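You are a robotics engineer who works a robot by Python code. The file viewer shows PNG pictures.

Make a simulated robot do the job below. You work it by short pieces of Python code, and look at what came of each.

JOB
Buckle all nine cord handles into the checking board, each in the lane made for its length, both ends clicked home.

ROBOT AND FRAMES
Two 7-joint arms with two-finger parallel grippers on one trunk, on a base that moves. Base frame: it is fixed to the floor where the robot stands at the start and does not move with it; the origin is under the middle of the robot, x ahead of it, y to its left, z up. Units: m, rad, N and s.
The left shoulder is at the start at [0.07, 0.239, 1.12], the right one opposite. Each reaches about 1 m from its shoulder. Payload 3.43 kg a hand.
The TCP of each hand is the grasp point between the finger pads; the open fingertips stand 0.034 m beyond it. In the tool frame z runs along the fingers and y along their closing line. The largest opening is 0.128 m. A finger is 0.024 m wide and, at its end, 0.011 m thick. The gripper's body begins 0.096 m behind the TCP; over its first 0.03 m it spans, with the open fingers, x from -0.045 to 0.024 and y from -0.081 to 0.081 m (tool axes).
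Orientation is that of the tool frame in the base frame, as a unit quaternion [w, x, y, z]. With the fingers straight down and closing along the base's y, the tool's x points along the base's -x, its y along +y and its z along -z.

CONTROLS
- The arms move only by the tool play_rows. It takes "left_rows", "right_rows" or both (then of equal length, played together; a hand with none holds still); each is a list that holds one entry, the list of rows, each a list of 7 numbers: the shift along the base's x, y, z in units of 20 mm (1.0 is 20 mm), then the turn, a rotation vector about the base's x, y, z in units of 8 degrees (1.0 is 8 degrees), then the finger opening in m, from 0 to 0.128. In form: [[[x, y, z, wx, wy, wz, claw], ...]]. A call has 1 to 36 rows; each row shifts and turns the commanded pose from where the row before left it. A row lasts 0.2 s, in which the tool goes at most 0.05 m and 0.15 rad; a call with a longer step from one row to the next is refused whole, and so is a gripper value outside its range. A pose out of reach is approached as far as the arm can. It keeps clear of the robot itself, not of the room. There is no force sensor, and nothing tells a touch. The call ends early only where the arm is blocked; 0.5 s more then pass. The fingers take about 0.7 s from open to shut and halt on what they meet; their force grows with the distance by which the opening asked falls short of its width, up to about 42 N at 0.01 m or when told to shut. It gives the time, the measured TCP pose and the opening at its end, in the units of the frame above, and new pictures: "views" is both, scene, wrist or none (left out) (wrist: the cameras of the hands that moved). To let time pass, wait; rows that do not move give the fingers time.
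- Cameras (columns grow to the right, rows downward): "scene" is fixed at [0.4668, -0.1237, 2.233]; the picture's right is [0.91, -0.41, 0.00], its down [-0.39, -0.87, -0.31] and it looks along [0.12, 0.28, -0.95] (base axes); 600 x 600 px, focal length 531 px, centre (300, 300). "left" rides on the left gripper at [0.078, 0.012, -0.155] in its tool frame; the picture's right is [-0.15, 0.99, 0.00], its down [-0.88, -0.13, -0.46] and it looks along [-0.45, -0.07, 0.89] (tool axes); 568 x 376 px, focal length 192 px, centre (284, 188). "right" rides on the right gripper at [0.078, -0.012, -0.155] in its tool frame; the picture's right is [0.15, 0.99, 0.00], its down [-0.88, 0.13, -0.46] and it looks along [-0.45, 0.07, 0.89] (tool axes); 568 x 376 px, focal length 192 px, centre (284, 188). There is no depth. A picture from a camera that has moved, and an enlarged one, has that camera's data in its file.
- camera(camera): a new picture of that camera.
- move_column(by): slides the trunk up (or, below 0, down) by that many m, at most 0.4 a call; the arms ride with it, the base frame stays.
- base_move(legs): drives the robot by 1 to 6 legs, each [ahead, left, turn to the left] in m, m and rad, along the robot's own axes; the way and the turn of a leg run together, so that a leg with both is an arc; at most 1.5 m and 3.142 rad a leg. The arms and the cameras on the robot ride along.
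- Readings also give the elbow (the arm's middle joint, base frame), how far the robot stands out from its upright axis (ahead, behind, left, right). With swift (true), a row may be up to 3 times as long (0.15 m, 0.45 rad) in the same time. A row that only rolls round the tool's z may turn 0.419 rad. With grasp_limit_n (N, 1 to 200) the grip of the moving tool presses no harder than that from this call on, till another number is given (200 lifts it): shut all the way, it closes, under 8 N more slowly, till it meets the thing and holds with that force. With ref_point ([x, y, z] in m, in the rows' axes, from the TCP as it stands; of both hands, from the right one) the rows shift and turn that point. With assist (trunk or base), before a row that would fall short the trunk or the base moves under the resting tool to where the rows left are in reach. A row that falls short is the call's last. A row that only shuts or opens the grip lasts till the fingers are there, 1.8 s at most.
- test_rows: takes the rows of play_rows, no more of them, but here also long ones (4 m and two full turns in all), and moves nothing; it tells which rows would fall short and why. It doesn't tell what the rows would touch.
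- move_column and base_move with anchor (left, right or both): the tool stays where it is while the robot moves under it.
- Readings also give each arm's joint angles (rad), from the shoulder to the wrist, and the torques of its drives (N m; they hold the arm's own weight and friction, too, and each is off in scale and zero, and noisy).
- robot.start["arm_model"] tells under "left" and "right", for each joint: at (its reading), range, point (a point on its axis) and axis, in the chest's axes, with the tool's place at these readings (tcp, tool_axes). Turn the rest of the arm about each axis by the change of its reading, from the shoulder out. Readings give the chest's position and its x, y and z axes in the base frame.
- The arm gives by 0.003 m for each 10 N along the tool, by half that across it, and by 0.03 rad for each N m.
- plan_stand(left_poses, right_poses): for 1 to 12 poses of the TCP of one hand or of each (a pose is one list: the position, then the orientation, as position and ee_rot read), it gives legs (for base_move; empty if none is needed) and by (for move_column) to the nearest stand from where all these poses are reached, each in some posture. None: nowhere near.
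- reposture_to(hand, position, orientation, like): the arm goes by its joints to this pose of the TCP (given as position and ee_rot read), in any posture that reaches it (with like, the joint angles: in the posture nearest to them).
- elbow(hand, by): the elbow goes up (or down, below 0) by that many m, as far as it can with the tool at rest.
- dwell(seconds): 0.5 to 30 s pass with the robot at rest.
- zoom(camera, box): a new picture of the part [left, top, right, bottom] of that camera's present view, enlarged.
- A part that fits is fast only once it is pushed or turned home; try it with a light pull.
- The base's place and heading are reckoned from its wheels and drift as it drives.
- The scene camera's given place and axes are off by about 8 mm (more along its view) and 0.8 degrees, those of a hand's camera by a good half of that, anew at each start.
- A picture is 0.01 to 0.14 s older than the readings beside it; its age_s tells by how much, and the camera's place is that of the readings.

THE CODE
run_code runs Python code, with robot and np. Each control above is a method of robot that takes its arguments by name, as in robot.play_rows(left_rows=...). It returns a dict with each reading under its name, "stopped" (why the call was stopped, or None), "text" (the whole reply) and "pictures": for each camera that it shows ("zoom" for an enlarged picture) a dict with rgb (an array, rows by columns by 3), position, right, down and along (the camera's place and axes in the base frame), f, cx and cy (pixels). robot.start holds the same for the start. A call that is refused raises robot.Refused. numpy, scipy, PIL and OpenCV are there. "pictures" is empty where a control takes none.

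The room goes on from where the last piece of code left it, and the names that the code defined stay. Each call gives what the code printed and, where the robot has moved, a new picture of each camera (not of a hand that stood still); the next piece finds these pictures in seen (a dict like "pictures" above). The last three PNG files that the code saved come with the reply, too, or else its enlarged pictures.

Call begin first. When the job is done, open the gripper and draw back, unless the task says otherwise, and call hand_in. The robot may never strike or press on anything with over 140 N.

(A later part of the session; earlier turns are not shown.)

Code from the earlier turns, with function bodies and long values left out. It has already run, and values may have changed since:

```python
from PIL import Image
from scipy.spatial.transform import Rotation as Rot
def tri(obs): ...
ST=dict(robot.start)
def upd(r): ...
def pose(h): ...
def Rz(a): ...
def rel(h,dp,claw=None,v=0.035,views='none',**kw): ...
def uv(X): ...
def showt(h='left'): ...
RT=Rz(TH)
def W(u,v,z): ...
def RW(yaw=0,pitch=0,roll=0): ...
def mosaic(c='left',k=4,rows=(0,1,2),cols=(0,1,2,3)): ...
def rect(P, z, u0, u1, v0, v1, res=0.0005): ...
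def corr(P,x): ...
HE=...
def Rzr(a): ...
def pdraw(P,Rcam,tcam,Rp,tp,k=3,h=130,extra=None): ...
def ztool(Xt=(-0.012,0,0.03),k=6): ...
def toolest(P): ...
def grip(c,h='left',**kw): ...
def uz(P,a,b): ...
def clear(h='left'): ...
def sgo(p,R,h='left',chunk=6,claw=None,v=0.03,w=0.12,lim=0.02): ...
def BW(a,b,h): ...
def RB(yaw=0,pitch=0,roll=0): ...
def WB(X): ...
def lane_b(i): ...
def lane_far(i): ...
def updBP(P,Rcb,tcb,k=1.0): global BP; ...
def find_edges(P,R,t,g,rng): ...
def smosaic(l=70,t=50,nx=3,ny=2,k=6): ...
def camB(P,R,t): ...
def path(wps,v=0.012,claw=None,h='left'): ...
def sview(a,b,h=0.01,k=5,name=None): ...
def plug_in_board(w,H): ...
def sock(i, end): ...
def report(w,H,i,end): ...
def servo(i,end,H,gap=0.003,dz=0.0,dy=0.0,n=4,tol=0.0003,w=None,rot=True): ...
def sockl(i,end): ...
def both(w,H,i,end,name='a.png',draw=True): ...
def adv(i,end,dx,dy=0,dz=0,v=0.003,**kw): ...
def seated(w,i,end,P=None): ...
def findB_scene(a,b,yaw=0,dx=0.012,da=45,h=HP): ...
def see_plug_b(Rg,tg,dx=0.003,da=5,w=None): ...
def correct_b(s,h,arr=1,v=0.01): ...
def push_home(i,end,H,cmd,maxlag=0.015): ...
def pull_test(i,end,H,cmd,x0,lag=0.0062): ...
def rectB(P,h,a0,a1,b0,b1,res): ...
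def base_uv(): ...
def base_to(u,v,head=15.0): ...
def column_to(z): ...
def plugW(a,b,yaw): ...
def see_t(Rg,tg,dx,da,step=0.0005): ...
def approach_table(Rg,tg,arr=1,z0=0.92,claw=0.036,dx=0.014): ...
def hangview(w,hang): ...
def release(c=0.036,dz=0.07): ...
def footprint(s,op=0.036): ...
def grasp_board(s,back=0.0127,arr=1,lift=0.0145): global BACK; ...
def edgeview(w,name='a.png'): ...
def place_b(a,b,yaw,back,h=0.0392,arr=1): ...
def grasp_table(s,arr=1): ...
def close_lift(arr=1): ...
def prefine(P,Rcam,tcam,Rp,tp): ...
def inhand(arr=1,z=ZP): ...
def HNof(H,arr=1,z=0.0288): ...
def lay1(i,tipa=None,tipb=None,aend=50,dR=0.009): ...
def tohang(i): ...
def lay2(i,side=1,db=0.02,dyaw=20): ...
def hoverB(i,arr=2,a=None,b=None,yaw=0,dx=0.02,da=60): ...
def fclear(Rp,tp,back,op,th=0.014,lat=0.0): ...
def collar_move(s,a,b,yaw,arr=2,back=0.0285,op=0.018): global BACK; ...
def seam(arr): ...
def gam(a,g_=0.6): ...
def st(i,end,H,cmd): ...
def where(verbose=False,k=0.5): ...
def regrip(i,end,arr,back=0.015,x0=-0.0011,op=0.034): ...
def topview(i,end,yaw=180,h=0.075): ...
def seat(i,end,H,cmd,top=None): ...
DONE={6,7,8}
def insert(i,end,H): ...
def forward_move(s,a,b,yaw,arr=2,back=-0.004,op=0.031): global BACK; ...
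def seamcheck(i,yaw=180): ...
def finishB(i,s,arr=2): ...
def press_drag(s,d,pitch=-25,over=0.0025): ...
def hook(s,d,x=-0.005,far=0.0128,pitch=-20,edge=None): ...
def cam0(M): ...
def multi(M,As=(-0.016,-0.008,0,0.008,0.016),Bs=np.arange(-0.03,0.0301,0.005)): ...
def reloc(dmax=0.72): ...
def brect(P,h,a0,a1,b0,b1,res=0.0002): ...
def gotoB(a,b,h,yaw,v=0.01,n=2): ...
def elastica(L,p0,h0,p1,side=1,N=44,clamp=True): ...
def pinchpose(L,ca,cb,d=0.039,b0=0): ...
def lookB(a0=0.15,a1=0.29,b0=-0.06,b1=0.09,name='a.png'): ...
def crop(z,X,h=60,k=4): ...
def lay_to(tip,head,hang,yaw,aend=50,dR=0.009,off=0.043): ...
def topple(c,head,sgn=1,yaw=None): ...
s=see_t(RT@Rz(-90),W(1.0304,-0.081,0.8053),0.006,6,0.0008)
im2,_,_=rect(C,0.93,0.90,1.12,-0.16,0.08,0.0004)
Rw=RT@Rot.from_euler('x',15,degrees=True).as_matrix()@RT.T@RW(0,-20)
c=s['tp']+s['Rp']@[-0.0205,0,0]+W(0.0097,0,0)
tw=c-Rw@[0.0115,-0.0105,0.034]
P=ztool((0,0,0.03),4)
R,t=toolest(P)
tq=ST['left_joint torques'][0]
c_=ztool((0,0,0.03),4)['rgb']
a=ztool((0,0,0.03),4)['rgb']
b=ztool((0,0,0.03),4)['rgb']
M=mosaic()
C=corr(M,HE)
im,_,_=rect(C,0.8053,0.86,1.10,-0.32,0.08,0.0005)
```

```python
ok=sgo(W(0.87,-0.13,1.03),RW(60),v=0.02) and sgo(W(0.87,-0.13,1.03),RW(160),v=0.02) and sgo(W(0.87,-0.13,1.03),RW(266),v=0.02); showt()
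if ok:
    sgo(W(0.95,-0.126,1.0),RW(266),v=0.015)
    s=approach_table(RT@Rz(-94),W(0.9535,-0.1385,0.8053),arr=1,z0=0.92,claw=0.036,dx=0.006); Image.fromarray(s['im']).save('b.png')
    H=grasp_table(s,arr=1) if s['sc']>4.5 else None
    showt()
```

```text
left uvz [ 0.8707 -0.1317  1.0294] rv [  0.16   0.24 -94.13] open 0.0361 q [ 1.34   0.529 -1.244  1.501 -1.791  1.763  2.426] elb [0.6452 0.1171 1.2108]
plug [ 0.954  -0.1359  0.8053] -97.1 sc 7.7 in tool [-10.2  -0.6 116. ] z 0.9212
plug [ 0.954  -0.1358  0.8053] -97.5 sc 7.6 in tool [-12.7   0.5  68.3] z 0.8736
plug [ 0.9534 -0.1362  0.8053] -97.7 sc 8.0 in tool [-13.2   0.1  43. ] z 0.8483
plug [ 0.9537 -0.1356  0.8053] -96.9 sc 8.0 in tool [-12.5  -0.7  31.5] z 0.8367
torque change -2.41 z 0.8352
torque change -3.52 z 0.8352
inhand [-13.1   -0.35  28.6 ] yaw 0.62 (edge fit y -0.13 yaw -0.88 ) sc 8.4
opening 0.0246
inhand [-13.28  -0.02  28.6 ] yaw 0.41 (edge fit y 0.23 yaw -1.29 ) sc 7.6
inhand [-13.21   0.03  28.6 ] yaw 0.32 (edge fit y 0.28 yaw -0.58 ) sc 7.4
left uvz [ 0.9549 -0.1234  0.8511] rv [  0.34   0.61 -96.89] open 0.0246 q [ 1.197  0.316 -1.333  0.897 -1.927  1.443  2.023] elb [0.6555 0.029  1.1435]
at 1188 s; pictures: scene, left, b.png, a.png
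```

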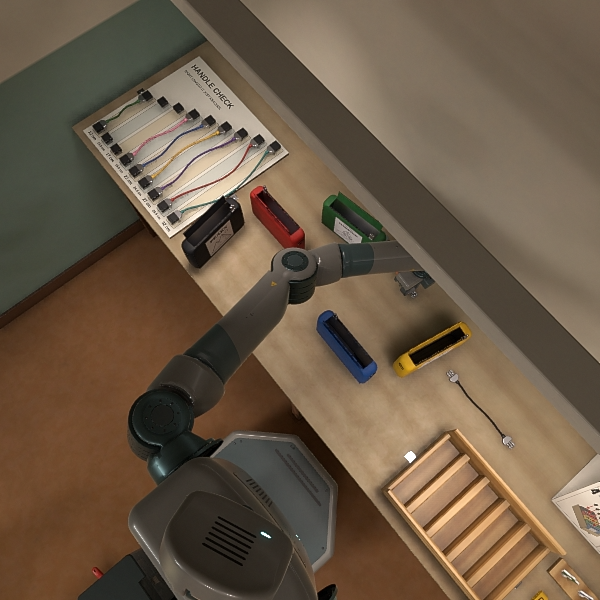

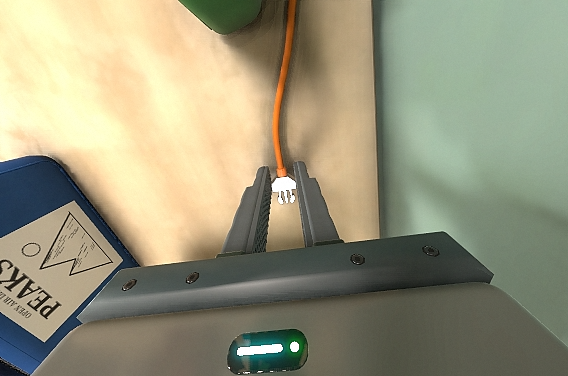

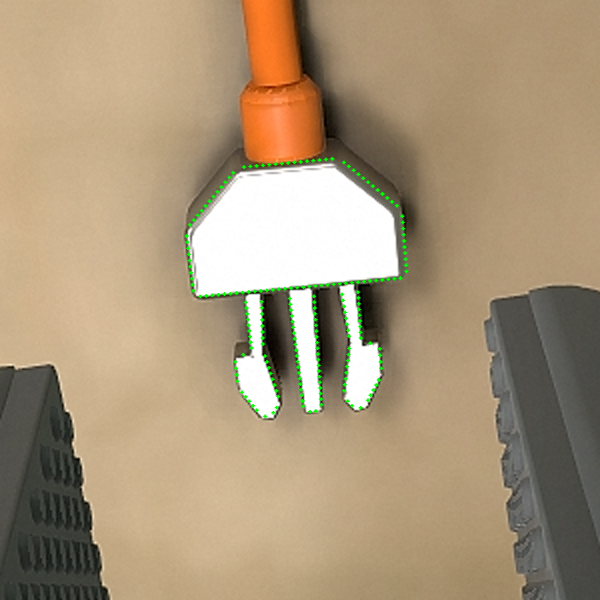

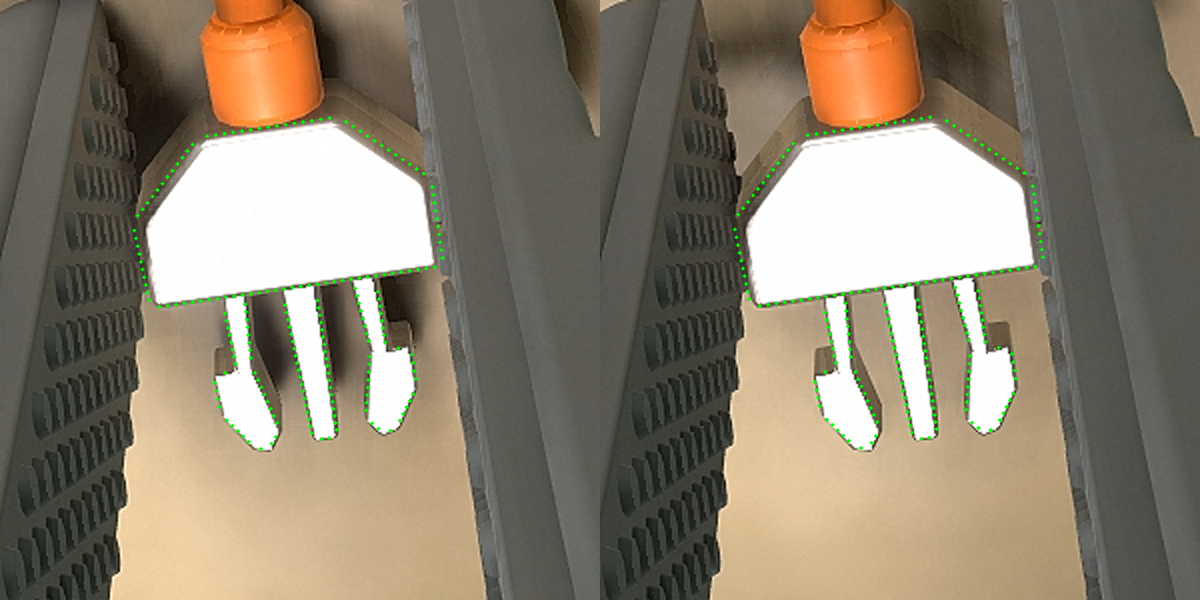

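```python
path([(W(0.958,-0.145,0.89),RW(263)),(W(0.955,-0.15,0.95),RW(263)),(W(0.945,-0.14,1.0),RW(263))],v=0.008)
a=ztool((0.06,0,0.18),2.5)['rgb']
ok=sgo(W(0.93,-0.12,1.04),RW(263),v=0.008) and sgo(W(0.88,-0.11,1.10),RW(263),v=0.01); upd(robot.dwell(seconds=1.0)); showt()
P=ztool((0.03,0,0.12),4); Image.fromarray(np.hstack([a,P['rgb']])).save('b.png')
```

```text
left uvz [ 0.881  -0.1098  1.0986] rv [  0.02   0.13 -96.89] open 0.0246 q [ 1.494  0.56  -1.314  1.457 -1.663  1.778  2.339] elb [0.6428 0.1268 1.2679]
at 1200 s; pictures: scene, left, b.png
```

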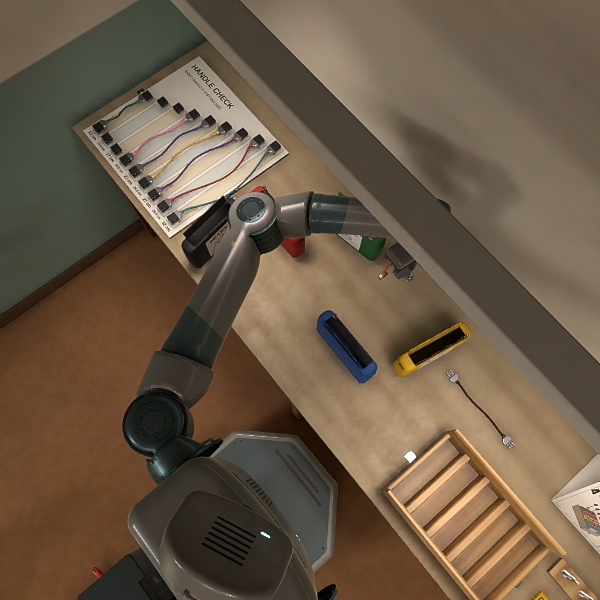

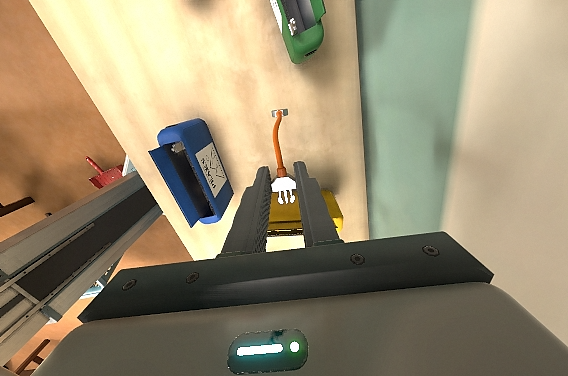

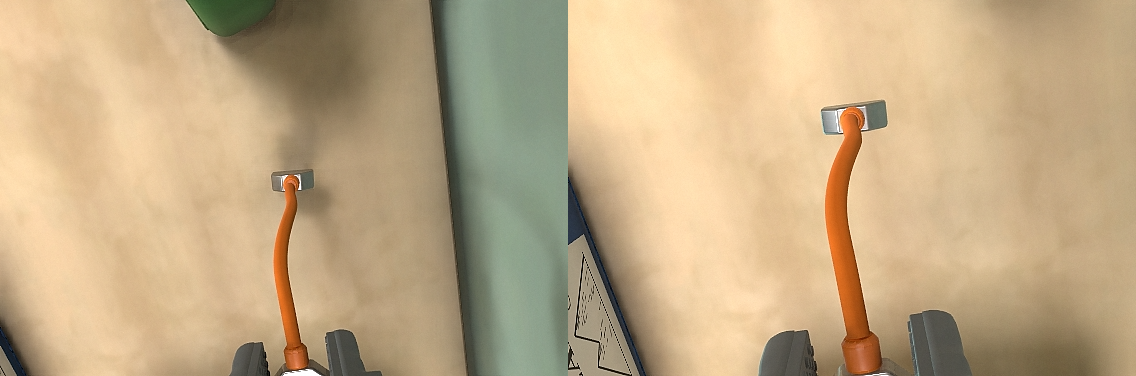

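```python
column_to(1.34); ok=sgo(W(0.86,-0.10,1.225),RW(263),v=0.015) and sgo(W(0.83,-0.05,1.225),RW(160),v=0.02,w=0.08); showt(); print(clear('left'))
if ok:
    base_to(0.18,0.12); showt()
    ok=sgo(W(0.78,0.70,1.22),RW(160),v=0.02) and sgo(W(0.75,0.79,1.09),RW(160),v=0.015); showt(); print(clear('left'))
    w=reloc(); print(w['t'],WB(pose('left')[0]))
    hang=lane_far(1)+0.021; hd=-20; d=np.array([np.cos(np.radians(hd)),np.sin(np.radians(hd))]); tip=np.array([0.194,0.094])
    ok=sgo(BW(*(tip-0.046*d),hang+0.04),RB(160),v=0.01); upd(robot.dwell(seconds=1.5))
    w=where(True); X=w['t']+w['R']@[0.046,0,hang-0.04]; P=camB(ztool([0.046,0,hang-0.04]),w['Rc'],w['tc']); z=sview(*X,k=6); print(X)
    Image.fromarray(np.hstack([np.vstack([P['rgb'],np.zeros((224,568,3),np.uint8)]),gam(z['rgb'],0.7)])).save('a.png')
```

```text
left uvz [ 0.8296 -0.0501  1.2234] rv [  0.32  -0.04 159.84] open 0.0246 q [ 1.702  0.735 -1.436  1.625 -1.457  1.789  0.567] elb [0.6015 0.1905 1.3887]
(0.12129724811011247, 0.7594890830906138)
base (array([0.1825, 0.1259]), 0.253) None
left uvz [0.8209 0.3853 1.2245] rv [  0.5    0.1  159.96] open 0.0246 q [ 1.7    0.737 -1.435  1.625 -1.456  1.787  0.565] elb [0.5917 0.6303 1.3868]
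left uvz [0.7514 0.7883 1.0903] rv [  0.     0.   159.84] open 0.0246 q [ 1.459  1.279 -1.449  1.311 -1.606  1.576 -0.314] elb [0.4116 0.7687 1.3258]
(0.23377142857142835, 0.18133043583794178)
multi n 407 0.13 shift [-5.6  4.7 -0.5] best other [211]
BP [ 0.5977  0.6923 -0.031   0.8119]
[0.151  0.1004 0.2783] [0.1506 0.1007 0.2784]
locate n 406 med 0.14 out 0.08 d [ 0.8 -0.9  0.1] [-0.17 -0.    0.03]
[0.1936 0.0943 0.0794]
at 1228 s; pictures: scene, right, left, a.png
```

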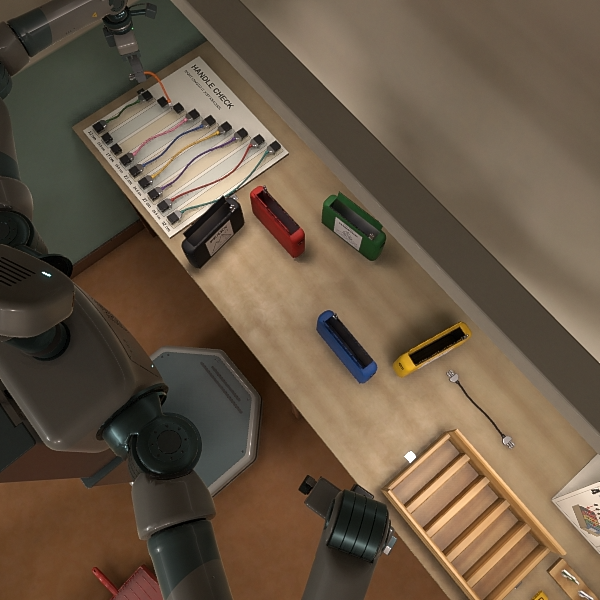

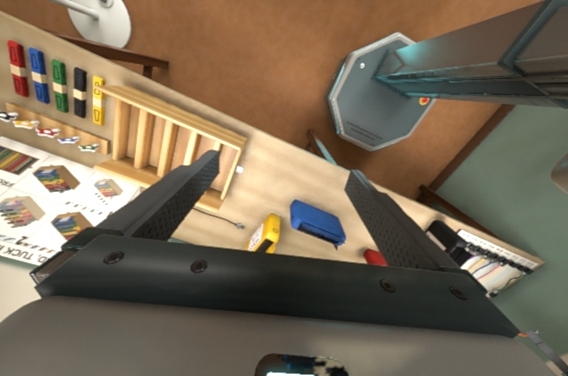

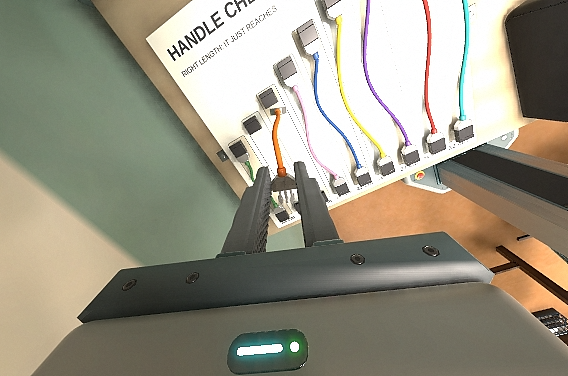

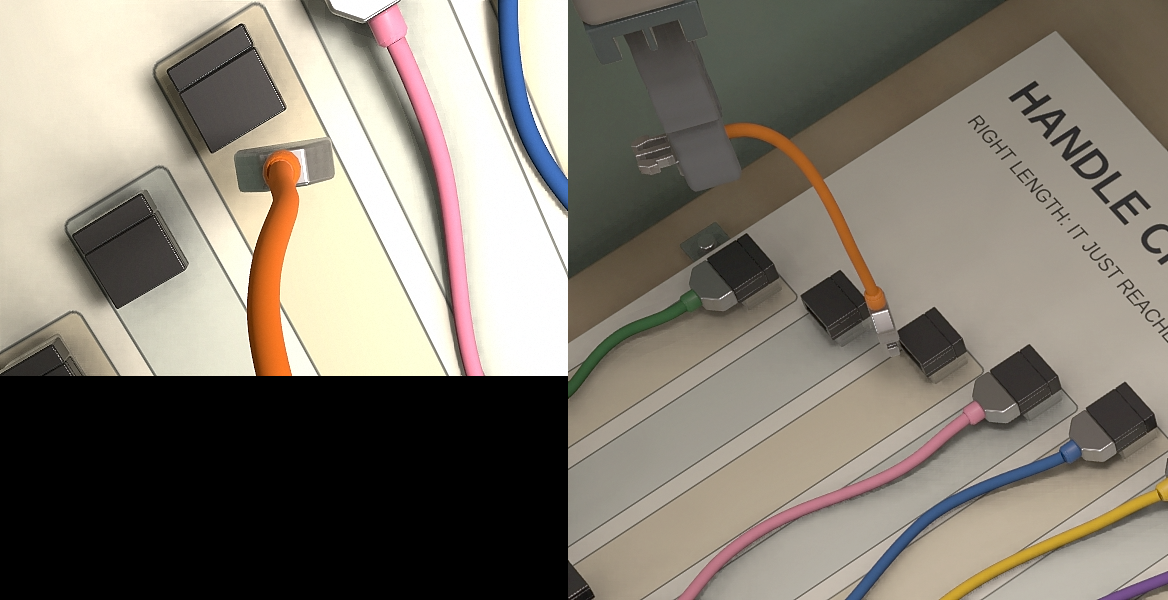

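```python
Xc,e=tri([(P,282,163),(z,875-568,294)]); print(Xc,e, 'hang',w['t'][2]-(Xc[2]-0.043))
hang=float(np.clip(w['t'][2]-(Xc[2]-0.043),0.196,0.21))
lay_to(tip+(tip-Xc[:2])*0.7,hd,hang,160,aend=46,dR=0.007,off=0.046); print(WB(pose('left')[0])); z1=sview(0.11,0.12,0.02,k=6)['rgb']
path([(BW(0.040,0.152,0.10),RB(175)),(BW(0.037,0.152,0.074),RB(184)),(BW(0.037,0.15,0.057),RB(180))],v=0.008); z2=sview(0.11,0.12,0.02,k=6)['rgb']
Image.fromarray(gam(np.hstack([z1,z2]),0.7)).save('b.png'); w=where(True); print(w['t']); HN=HNof(H,arr=1); print(HN['t']); showt(); print(clear('left')); both(w,HN,1,0)
```

```text
[0.1984 0.092  0.0826] [0.0009, 0.0009] hang 0.20335456144745465
[0.0535 0.1445 0.1406]
locate n 220 med 0.19 out 0.04 d [ 0.5  0.8 -0.5] [-0.11 -0.01 -0.09]
[0.038  0.1498 0.0564]
inhand [-13.46   0.09  28.6 ] yaw 0.94 (edge fit y 0.29 yaw 0.14 ) sc 7.4
[-0.0135  0.0001  0.0288]
left uvz [0.6421 0.8418 0.8665] rv [ -0.18   0.02 177.97] open 0.0246 q [ 1.101  1.381 -1.676  1.295 -1.496  0.998 -0.127] elb [0.3571 0.7802 1.2835]
(0.3957875494767073, 0.16983787440910886)
at 1237 s; pictures: scene, left, b.png, a.png
```

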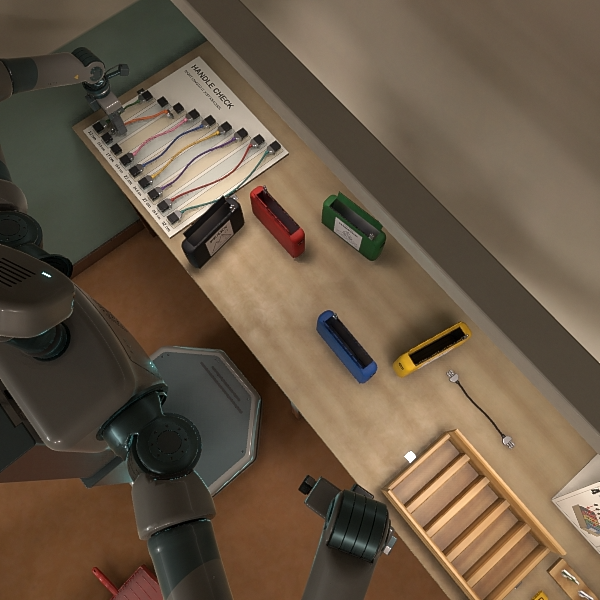

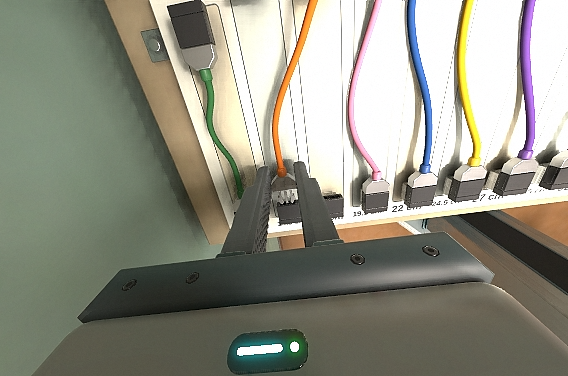

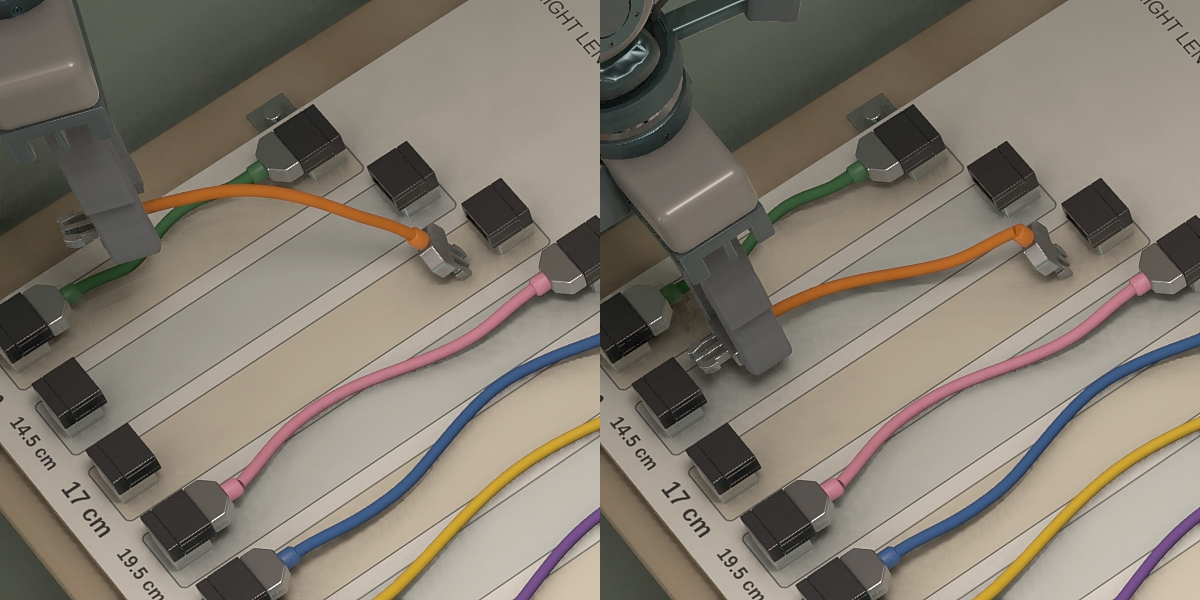

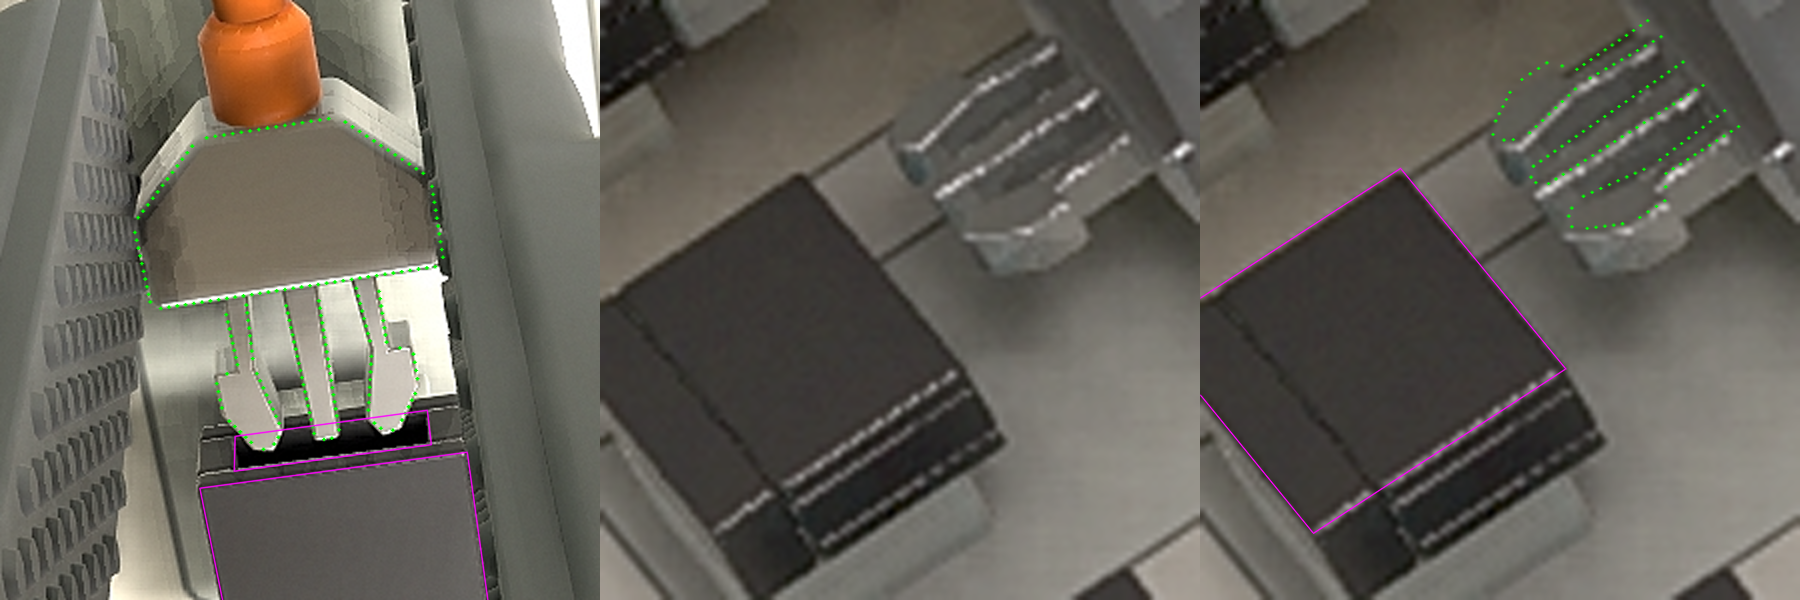

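```python
ok=insert(1,0,HN); print(ok)
if ok:
    release(0.034,0.06); z=sview(0.15,0.11,0.02,k=6); Image.fromarray(np.hstack([gam(z['rgb'],0.7),crop(z,np.array([0.175,0.10,0.005]),75)])).save('b.png')
```

```text
face [-24.5    0.21   9.34] tip [-7.5   0.44  9.35] rot [-0.03 -0.04  0.78] n 221 0.19
poor locate 220 0.3906662060555549
face [-23.41   0.43   0.15] tip [-6.41  0.53  0.15] rot [0.15 0.   0.33] n 220 0.39
face [-23.41   0.43   0.15] tip [-6.41  0.53  0.15] rot [0.15 0.   0.33] n 220 0.39
face [-19.94  -0.71   0.14] tip [-2.95 -0.64  0.15] rot [ 0.05 -0.03  0.25] n 202 0.25
face [-20.07  -0.09   0.05] tip [-3.07 -0.03  0.08] rot [ 0.04 -0.09  0.21] n 206 0.24
face [-20.07  -0.09   0.05] tip [-3.07 -0.03  0.08] rot [ 0.04 -0.09  0.21] n 206 0.24
face [-14.39   0.59   0.06] tip [2.61 0.64 0.08] rot [ 0.01 -0.05  0.17] n 204 0.23
cmd 7.5 [-0.26, 3.39] face [-1.23  0.45  0.43] tip [15.76  0.47  0.12] rot [0.11 1.07 0.1 ] n 183 0.24
cmd 10.5 [-0.07, 4.41] face [-1.2   0.44  0.46] tip [15.79  0.48  0.06] rot [0.06 1.37 0.13] n 189 0.26
HOME
True
at 1246 s; pictures: scene, left, b.png
```

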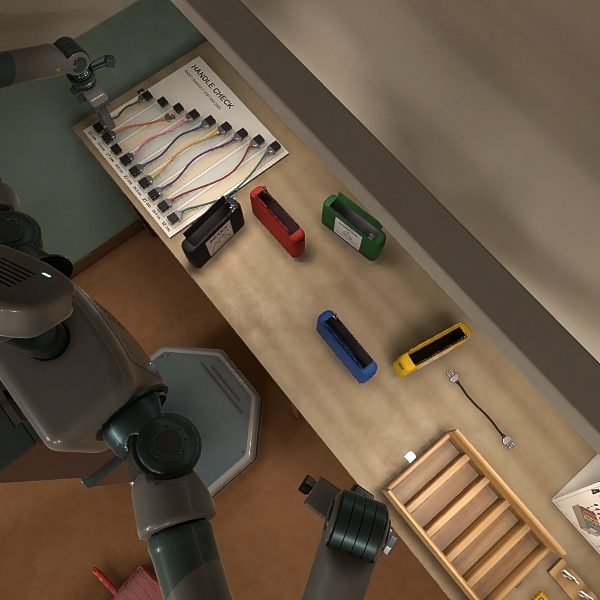

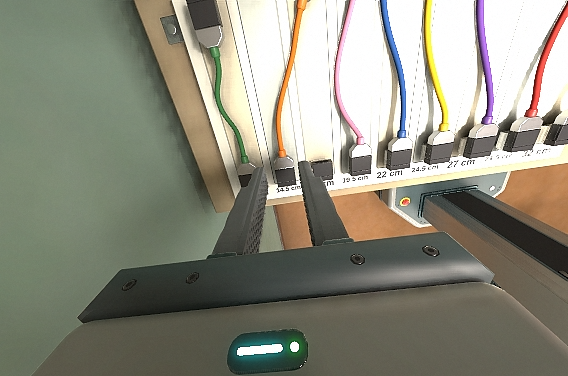

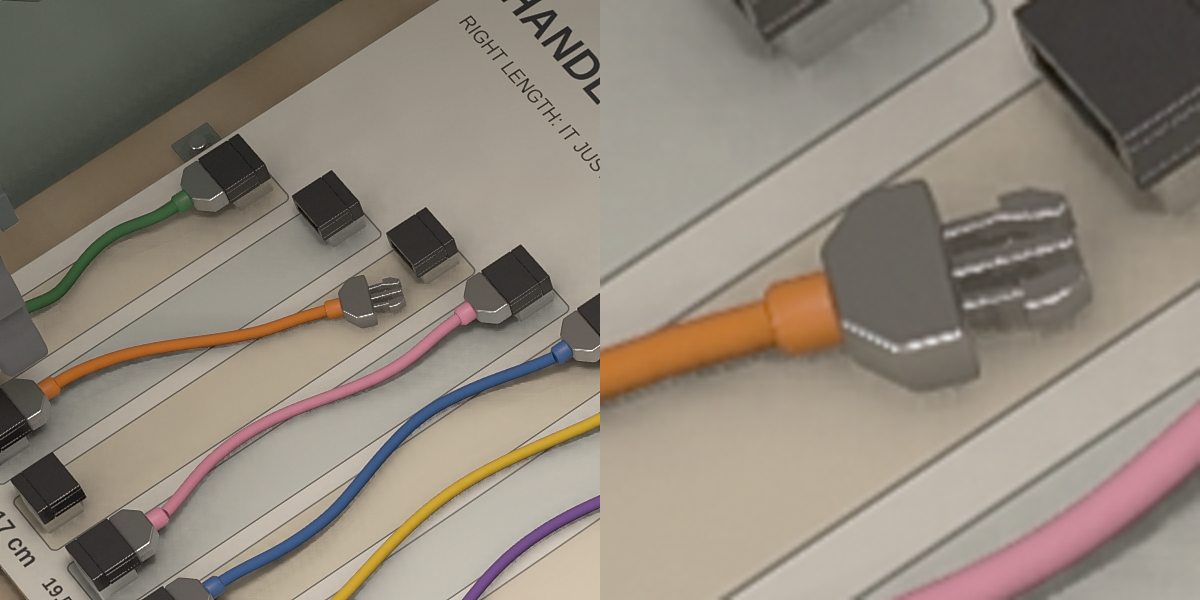

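```python
sgo(BW(0.07,0.13,0.125),RB(175),v=0.015)
s=hoverB(1,a=0.18,b=0.098,yaw=-20,dx=0.012,da=30); fc=fclear(s['Rp'],s['tp'],0.013,0.034); print(fc)
if fc>3 and s['sc']>5:
    H=grasp_board(s,back=0.013,arr=2)
    if H is not None:
        path([(BW(0.150,0.110,0.054),RB(155)),(BW(0.144,0.13,0.055),RB(165)),(BW(0.144,0.15,0.055),RB(180))],v=0.006)
        w=where(True); HN=HNof(H,arr=2,z=H['z']); print(HN['t']); report(w,HN,1,1); both(w,HN,1,1,name='b.png'); z=sview(0.1,0.14,0.02,k=6,name='c.png'); print(clear('left'))
```

```text
scene plug [0.1812 0.0967 0.0053] -22.0 6.4
left uvz [0.771  0.7882 0.8957] rv [ -0.02  -0.16 156.05] open 0.0337 q [ 1.204  1.124 -1.593  1.063 -1.538  1.183 -0.473] elb [0.4584 0.7382 1.2605]
plug [0.1823 0.0981 0.0053] -23.0 sc 8.2 210 0.38 in tool [12.8 -1.7 78.7]
5.0
plug [0.1823 0.0981 0.0053] -23.1 sc 9.1 200 0.44 in tool [13.2 -0.4 58.8]
plug [0.1822 0.0981 0.0053] -22.8 sc 8.8 198 0.51 in tool [12.9 -0.4 42.6]
plug [0.1822 0.0981 0.0053] -22.7 sc 8.9 192 0.54 in tool [12.7  0.5 31.6]
plug [0.1822 0.0981 0.0053] -22.8 sc 8.5 192 0.53 in tool [12.9  0.4 29.4]
opening 0.025 plug z in tool 29.12
inhand [12.75  0.04 28.6 ] yaw 0.02 (edge fit y 0.11 yaw 0.32 ) sc 8.3
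inhand [12.76  0.06 28.6 ] yaw 0.05 (edge fit y 0.16 yaw -0.35 ) sc 7.7
locate n 207 med 0.27 out 0.11 d [ 0.4 -0.9  0.2] [-0.24  0.01  0.16]
inhand [12.91  0.03 28.6 ] yaw -0.25 (edge fit y 0.28 yaw 0.05 ) sc 6.1
[0.0126 0.     0.0291]
face [-27.56   0.54   8.59] tip [-10.56   0.39   8.65] rot [ 0.08 -0.19 -0.51] n 207 0.27
(0.37993119703619055, 0.2088956242190862)
at 1259 s; pictures: scene, left, a.png, b.png, c.png
```

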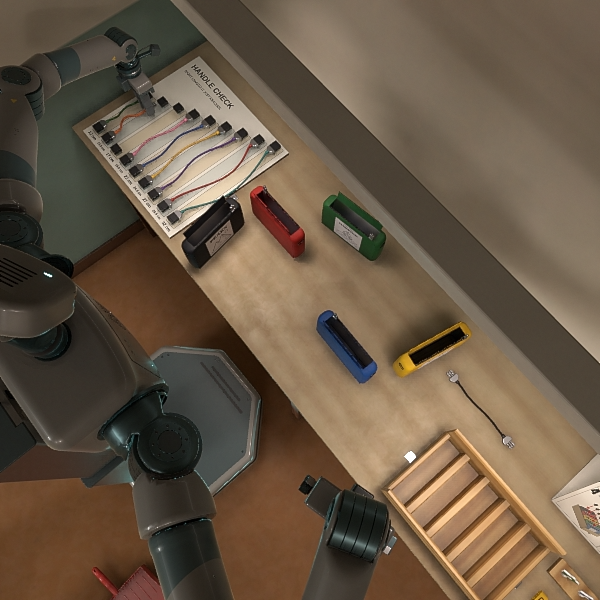

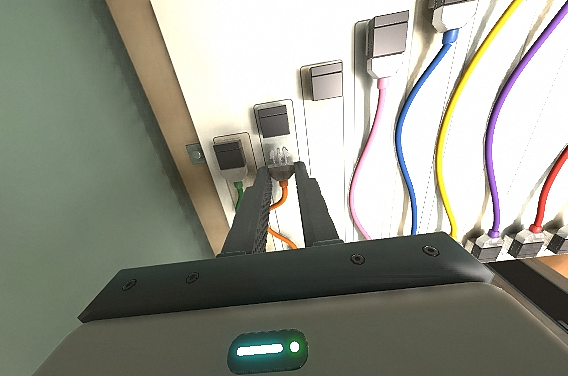

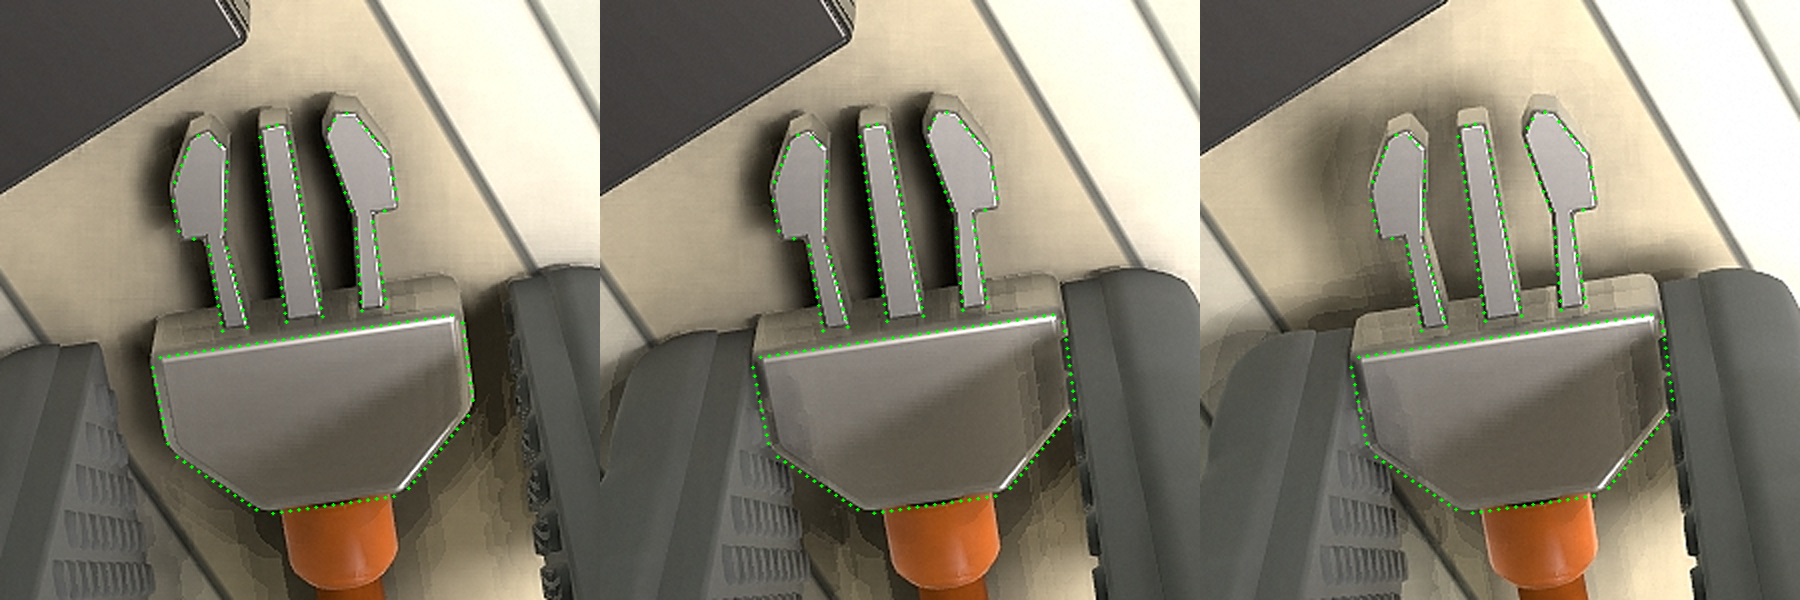

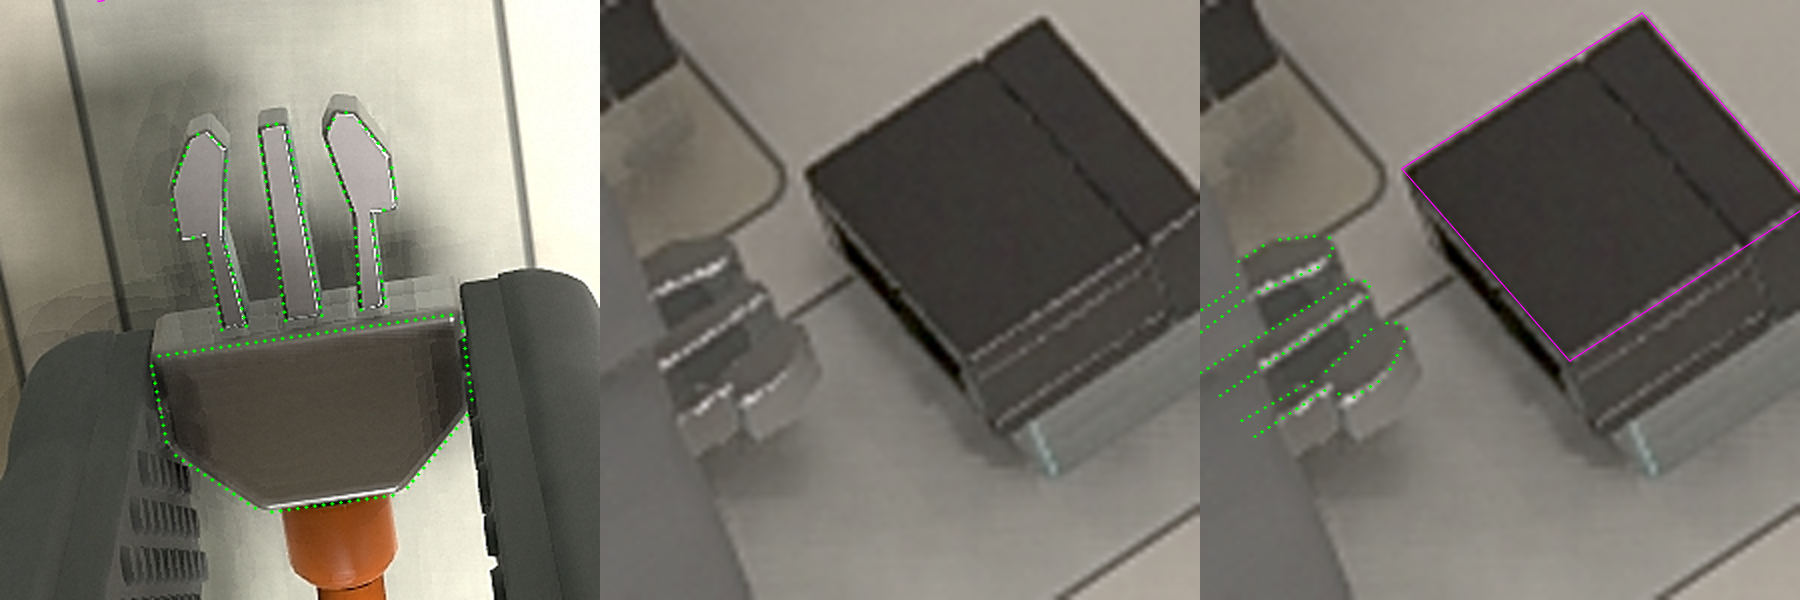

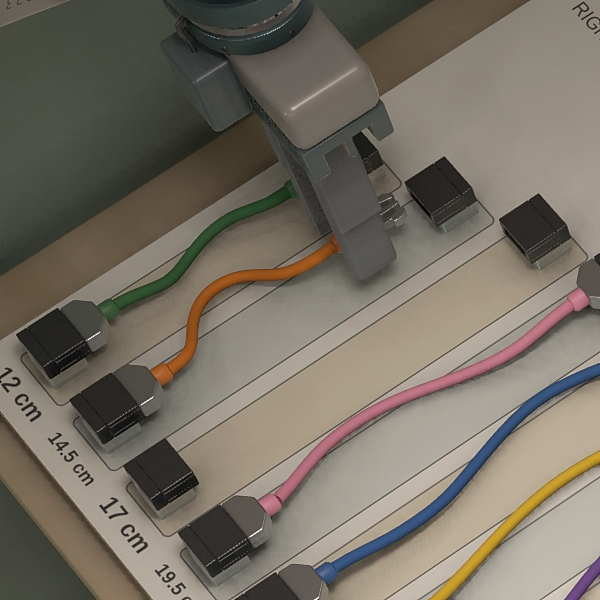

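```python
ok=insert(1,1,HN); print(ok)
if ok: release(0.034,0.05); DONE.add(1); seamcheck(1); print(clear('left'))
```

```text
face [-27.61   0.54   8.63] tip [-10.61   0.38   8.68] rot [ 0.09 -0.17 -0.53] n 207 0.23
face [-23.53   0.63   1.58] tip [-6.53  0.68  1.55] rot [-0.28  0.1   0.17] n 214 0.31
face [-23.53   0.63   1.58] tip [-6.53  0.68  1.55] rot [-0.28  0.1   0.17] n 214 0.31
face [-19.68  -0.52  -1.04] tip [-2.68 -0.47 -1.07] rot [-0.28  0.1   0.16] n 194 0.28
face [-19.58  -0.45  -0.13] tip [-2.58 -0.4  -0.15] rot [-0.21  0.06  0.16] n 192 0.25
face [-19.29  -0.44   0.63] tip [-2.29 -0.39  0.61] rot [-0.19  0.08  0.16] n 196 0.29
face [-18.95   0.23   0.3 ] tip [-1.95  0.28  0.28] rot [-0.24  0.07  0.15] n 196 0.27
face [-18.95   0.23   0.3 ] tip [-1.95  0.28  0.28] rot [-0.24  0.07  0.15] n 196 0.27
face [-14.36   0.72  -0.19] tip [ 2.64  0.78 -0.22] rot [-0.23  0.1   0.18] n 200 0.29
cmd 6.0 [0.73, -3.22] face [-0.99  0.59  0.05] tip [16.01  0.63 -0.25] rot [-0.24  1.02  0.16] n 191 0.28
cmd 9.0 [0.78, -4.46] face [-0.63  0.63  0.1 ] tip [16.37  0.66 -0.26] rot [-0.26  1.21  0.09] n 199 0.29
HOME
True
1 1 camera offset [ -0.5   0.2 209.3]
1 0 camera offset [  1.6  -0.8 211.1]
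(0.4241230305951418, 0.1520577350059989)
at 1272 s; pictures: scene, left, c.png
```

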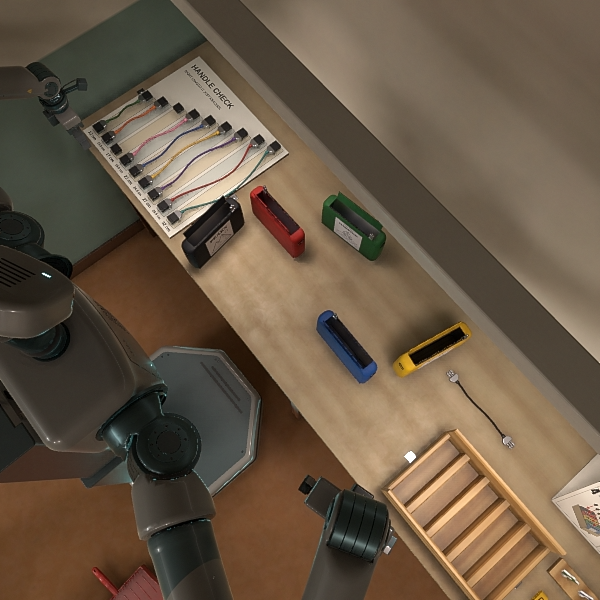

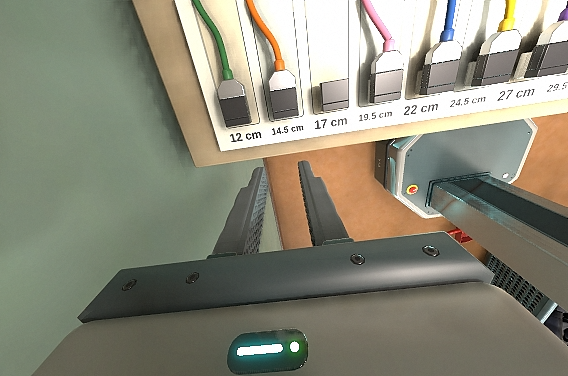

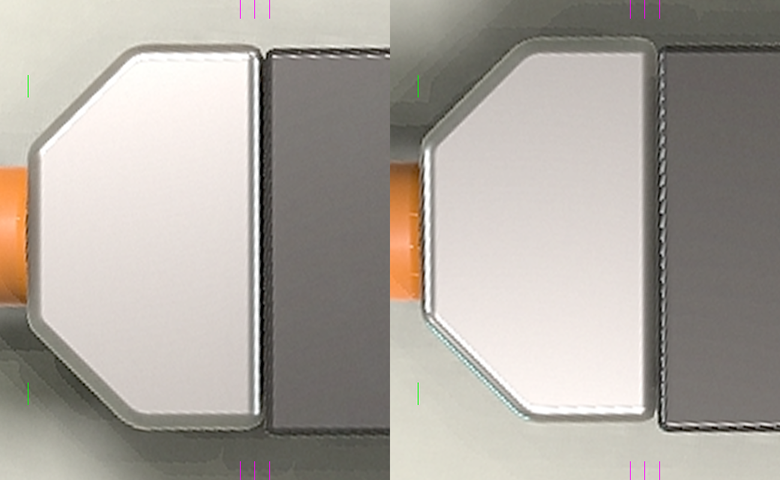

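```python
ok=sgo(BW(0.0,0.10,0.2),RB(180),v=0.025) and sgo(W(0.79,0.45,1.15),RW(190),v=0.025,claw=0.036); showt(); print(clear('left'))
base_to(0.18,-0.36); showt()
Rg,tg=plugW(0.298,-1.272,-90); g_=uv(tg); print(g_)
ok=sgo(W(0.83,-0.30,1.16),RW(215),v=0.025) and sgo(W(g_[0],g_[1]+0.02,1.12),RW(245),v=0.02); showt(); print(clear('left'))
M=mosaic(); C=corr(M,HE); im,_,_=rect(C,0.8053,0.68,1.08,-0.76,-0.26,0.0007); Image.fromarray(im).save('a.png')
```

```text
left uvz [0.7895 0.4517 1.1489] rv [  -0.83    0.28 -170.51] open 0.0355 q [ 1.492  0.899 -1.316  1.761 -1.578  1.773  1.031] elb [0.5505 0.6797 1.3222]
(0.18162064801003897, 0.27031308104251134)
base (array([ 0.1806, -0.3637]), 0.242) None
left uvz [ 0.7888 -0.0426  1.1488] rv [  -0.55   -0.27 -170.76] open 0.0355 q [ 1.492  0.899 -1.316  1.761 -1.578  1.772  1.031] elb [0.5506 0.186  1.3204]
[ 0.8578 -0.5868  0.8052]
left uvz [ 0.8586 -0.566   1.1186] rv [  -0.02   -0.13 -114.57] open 0.0355 q [ 1.559 -0.316 -1.438  0.684 -1.686  1.644  2.152] elb [ 0.6498 -0.2933  1.3338]
(0.2163395625195666, 1.2432831427400053)
at 1292 s; pictures: scene, right, left, a.png
```

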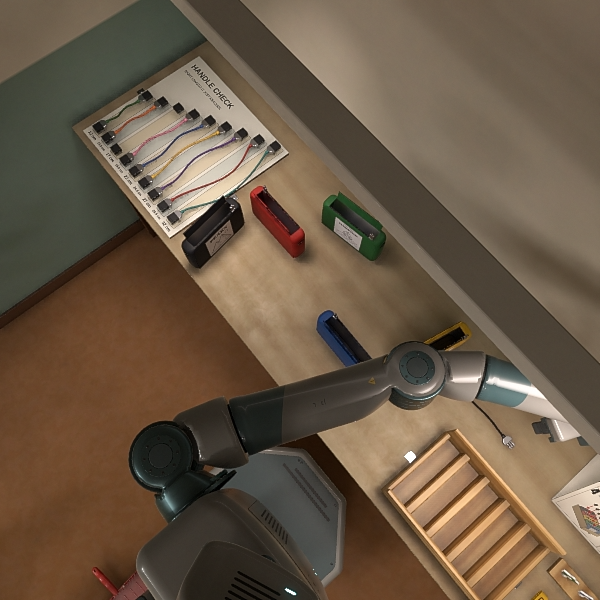

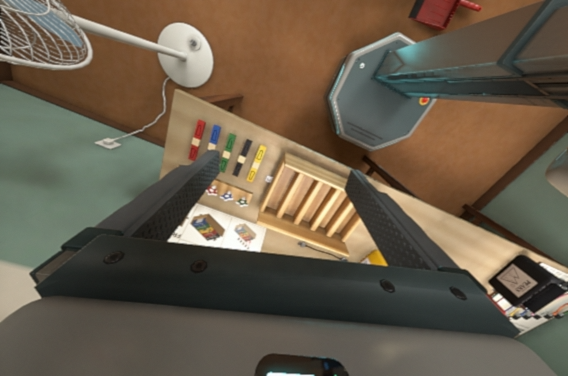

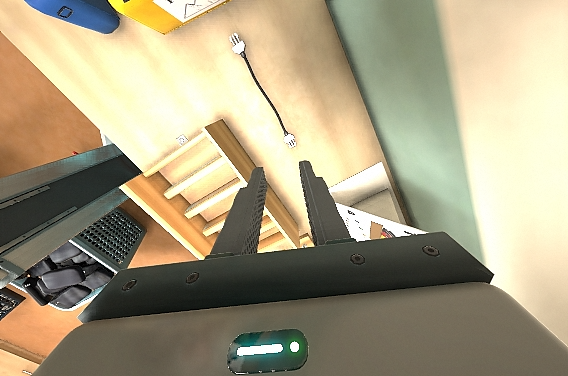

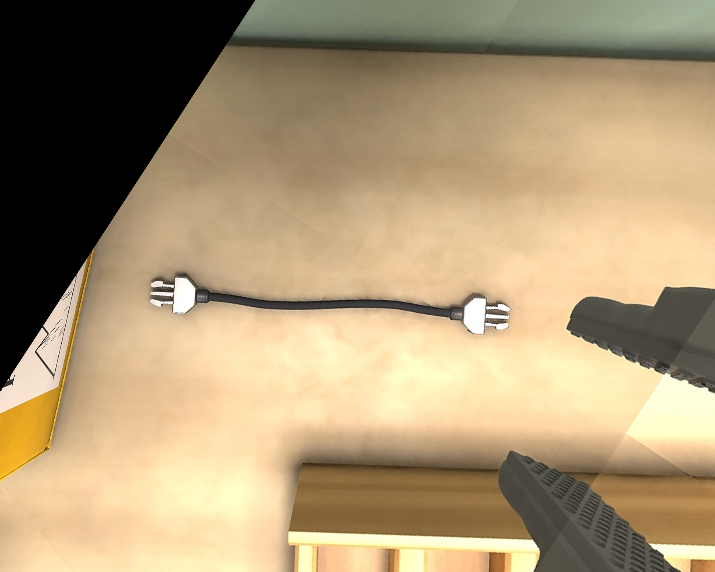

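```python
sgo(W(0.85,-0.48,1.14),RW(255),v=0.02); base_to(0.19,-0.46); column_to(1.27); showt()
ok=sgo(W(0.86,-0.585,1.0),RW(268),v=0.015); showt()
M=mosaic(); C=corr(M,HE); im,_,_=rect(C,0.8053,0.78,0.94,-0.68,-0.52,0.0004); Image.fromarray(im).save('c.png')
s=approach_table(RT@Rz(-92),W(0.8595,-0.5995,0.8053),arr=1,z0=0.93,claw=0.036,dx=0.014); Image.fromarray(s['im']).save('b.png')
H=grasp_table(s,arr=1) if s['sc']>5.5 else None
showt()
```

```text
base (array([ 0.1903, -0.4591]), 0.267) None
left uvz [ 0.8624 -0.5614  1.0776] rv [   0.13   -0.02 -104.03] open 0.0355 q [ 1.562 -0.049 -1.412  1.093 -1.655  1.707  2.457] elb [ 0.6874 -0.2733  1.2741]
left uvz [ 0.8605 -0.5865  0.9995] rv [  0.16   0.24 -92.25] open 0.0355 q [ 1.463 -0.103 -1.468  1.033 -1.724  1.614  2.655] elb [ 0.6834 -0.296   1.2279]
plug [ 0.8584 -0.602   0.8053] -94.6 sc 8.0 in tool [-15.6  -0.5 124.9] z 0.9303
plug [ 0.8594 -0.6006  0.8053] -94.6 sc 8.6 in tool [-12.5  -0.3  68. ] z 0.8733
plug [ 0.8587 -0.6001  0.8053] -94.6 sc 8.3 in tool [-12.5   0.2  43. ] z 0.8483
plug [ 0.859  -0.6013  0.8053] -94.5 sc 8.1 in tool [-12.4   0.2  30.7] z 0.836
torque change -1.03 z 0.8337
inhand [-12.52  -0.29  28.6 ] yaw 0.6 (edge fit y -0.16 yaw -0.1 ) sc 8.6
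opening 0.0246
inhand [-12.85   0.05  28.6 ] yaw 1.17 (edge fit y 0.1 yaw 0.97 ) sc 7.9
inhand [-12.84   0.12  28.6 ] yaw 1.09 (edge fit y 0.09 yaw 1.89 ) sc 7.2
left uvz [ 0.8608 -0.5873  0.8537] rv [ -0.13   0.02 -94.61] open 0.0246 q [ 1.276 -0.152 -1.567  0.871 -1.826  1.419  2.529] elb [ 0.6602 -0.3164  1.1499]
at 1307 s; pictures: scene, right, left, c.png, b.png, a.png
```

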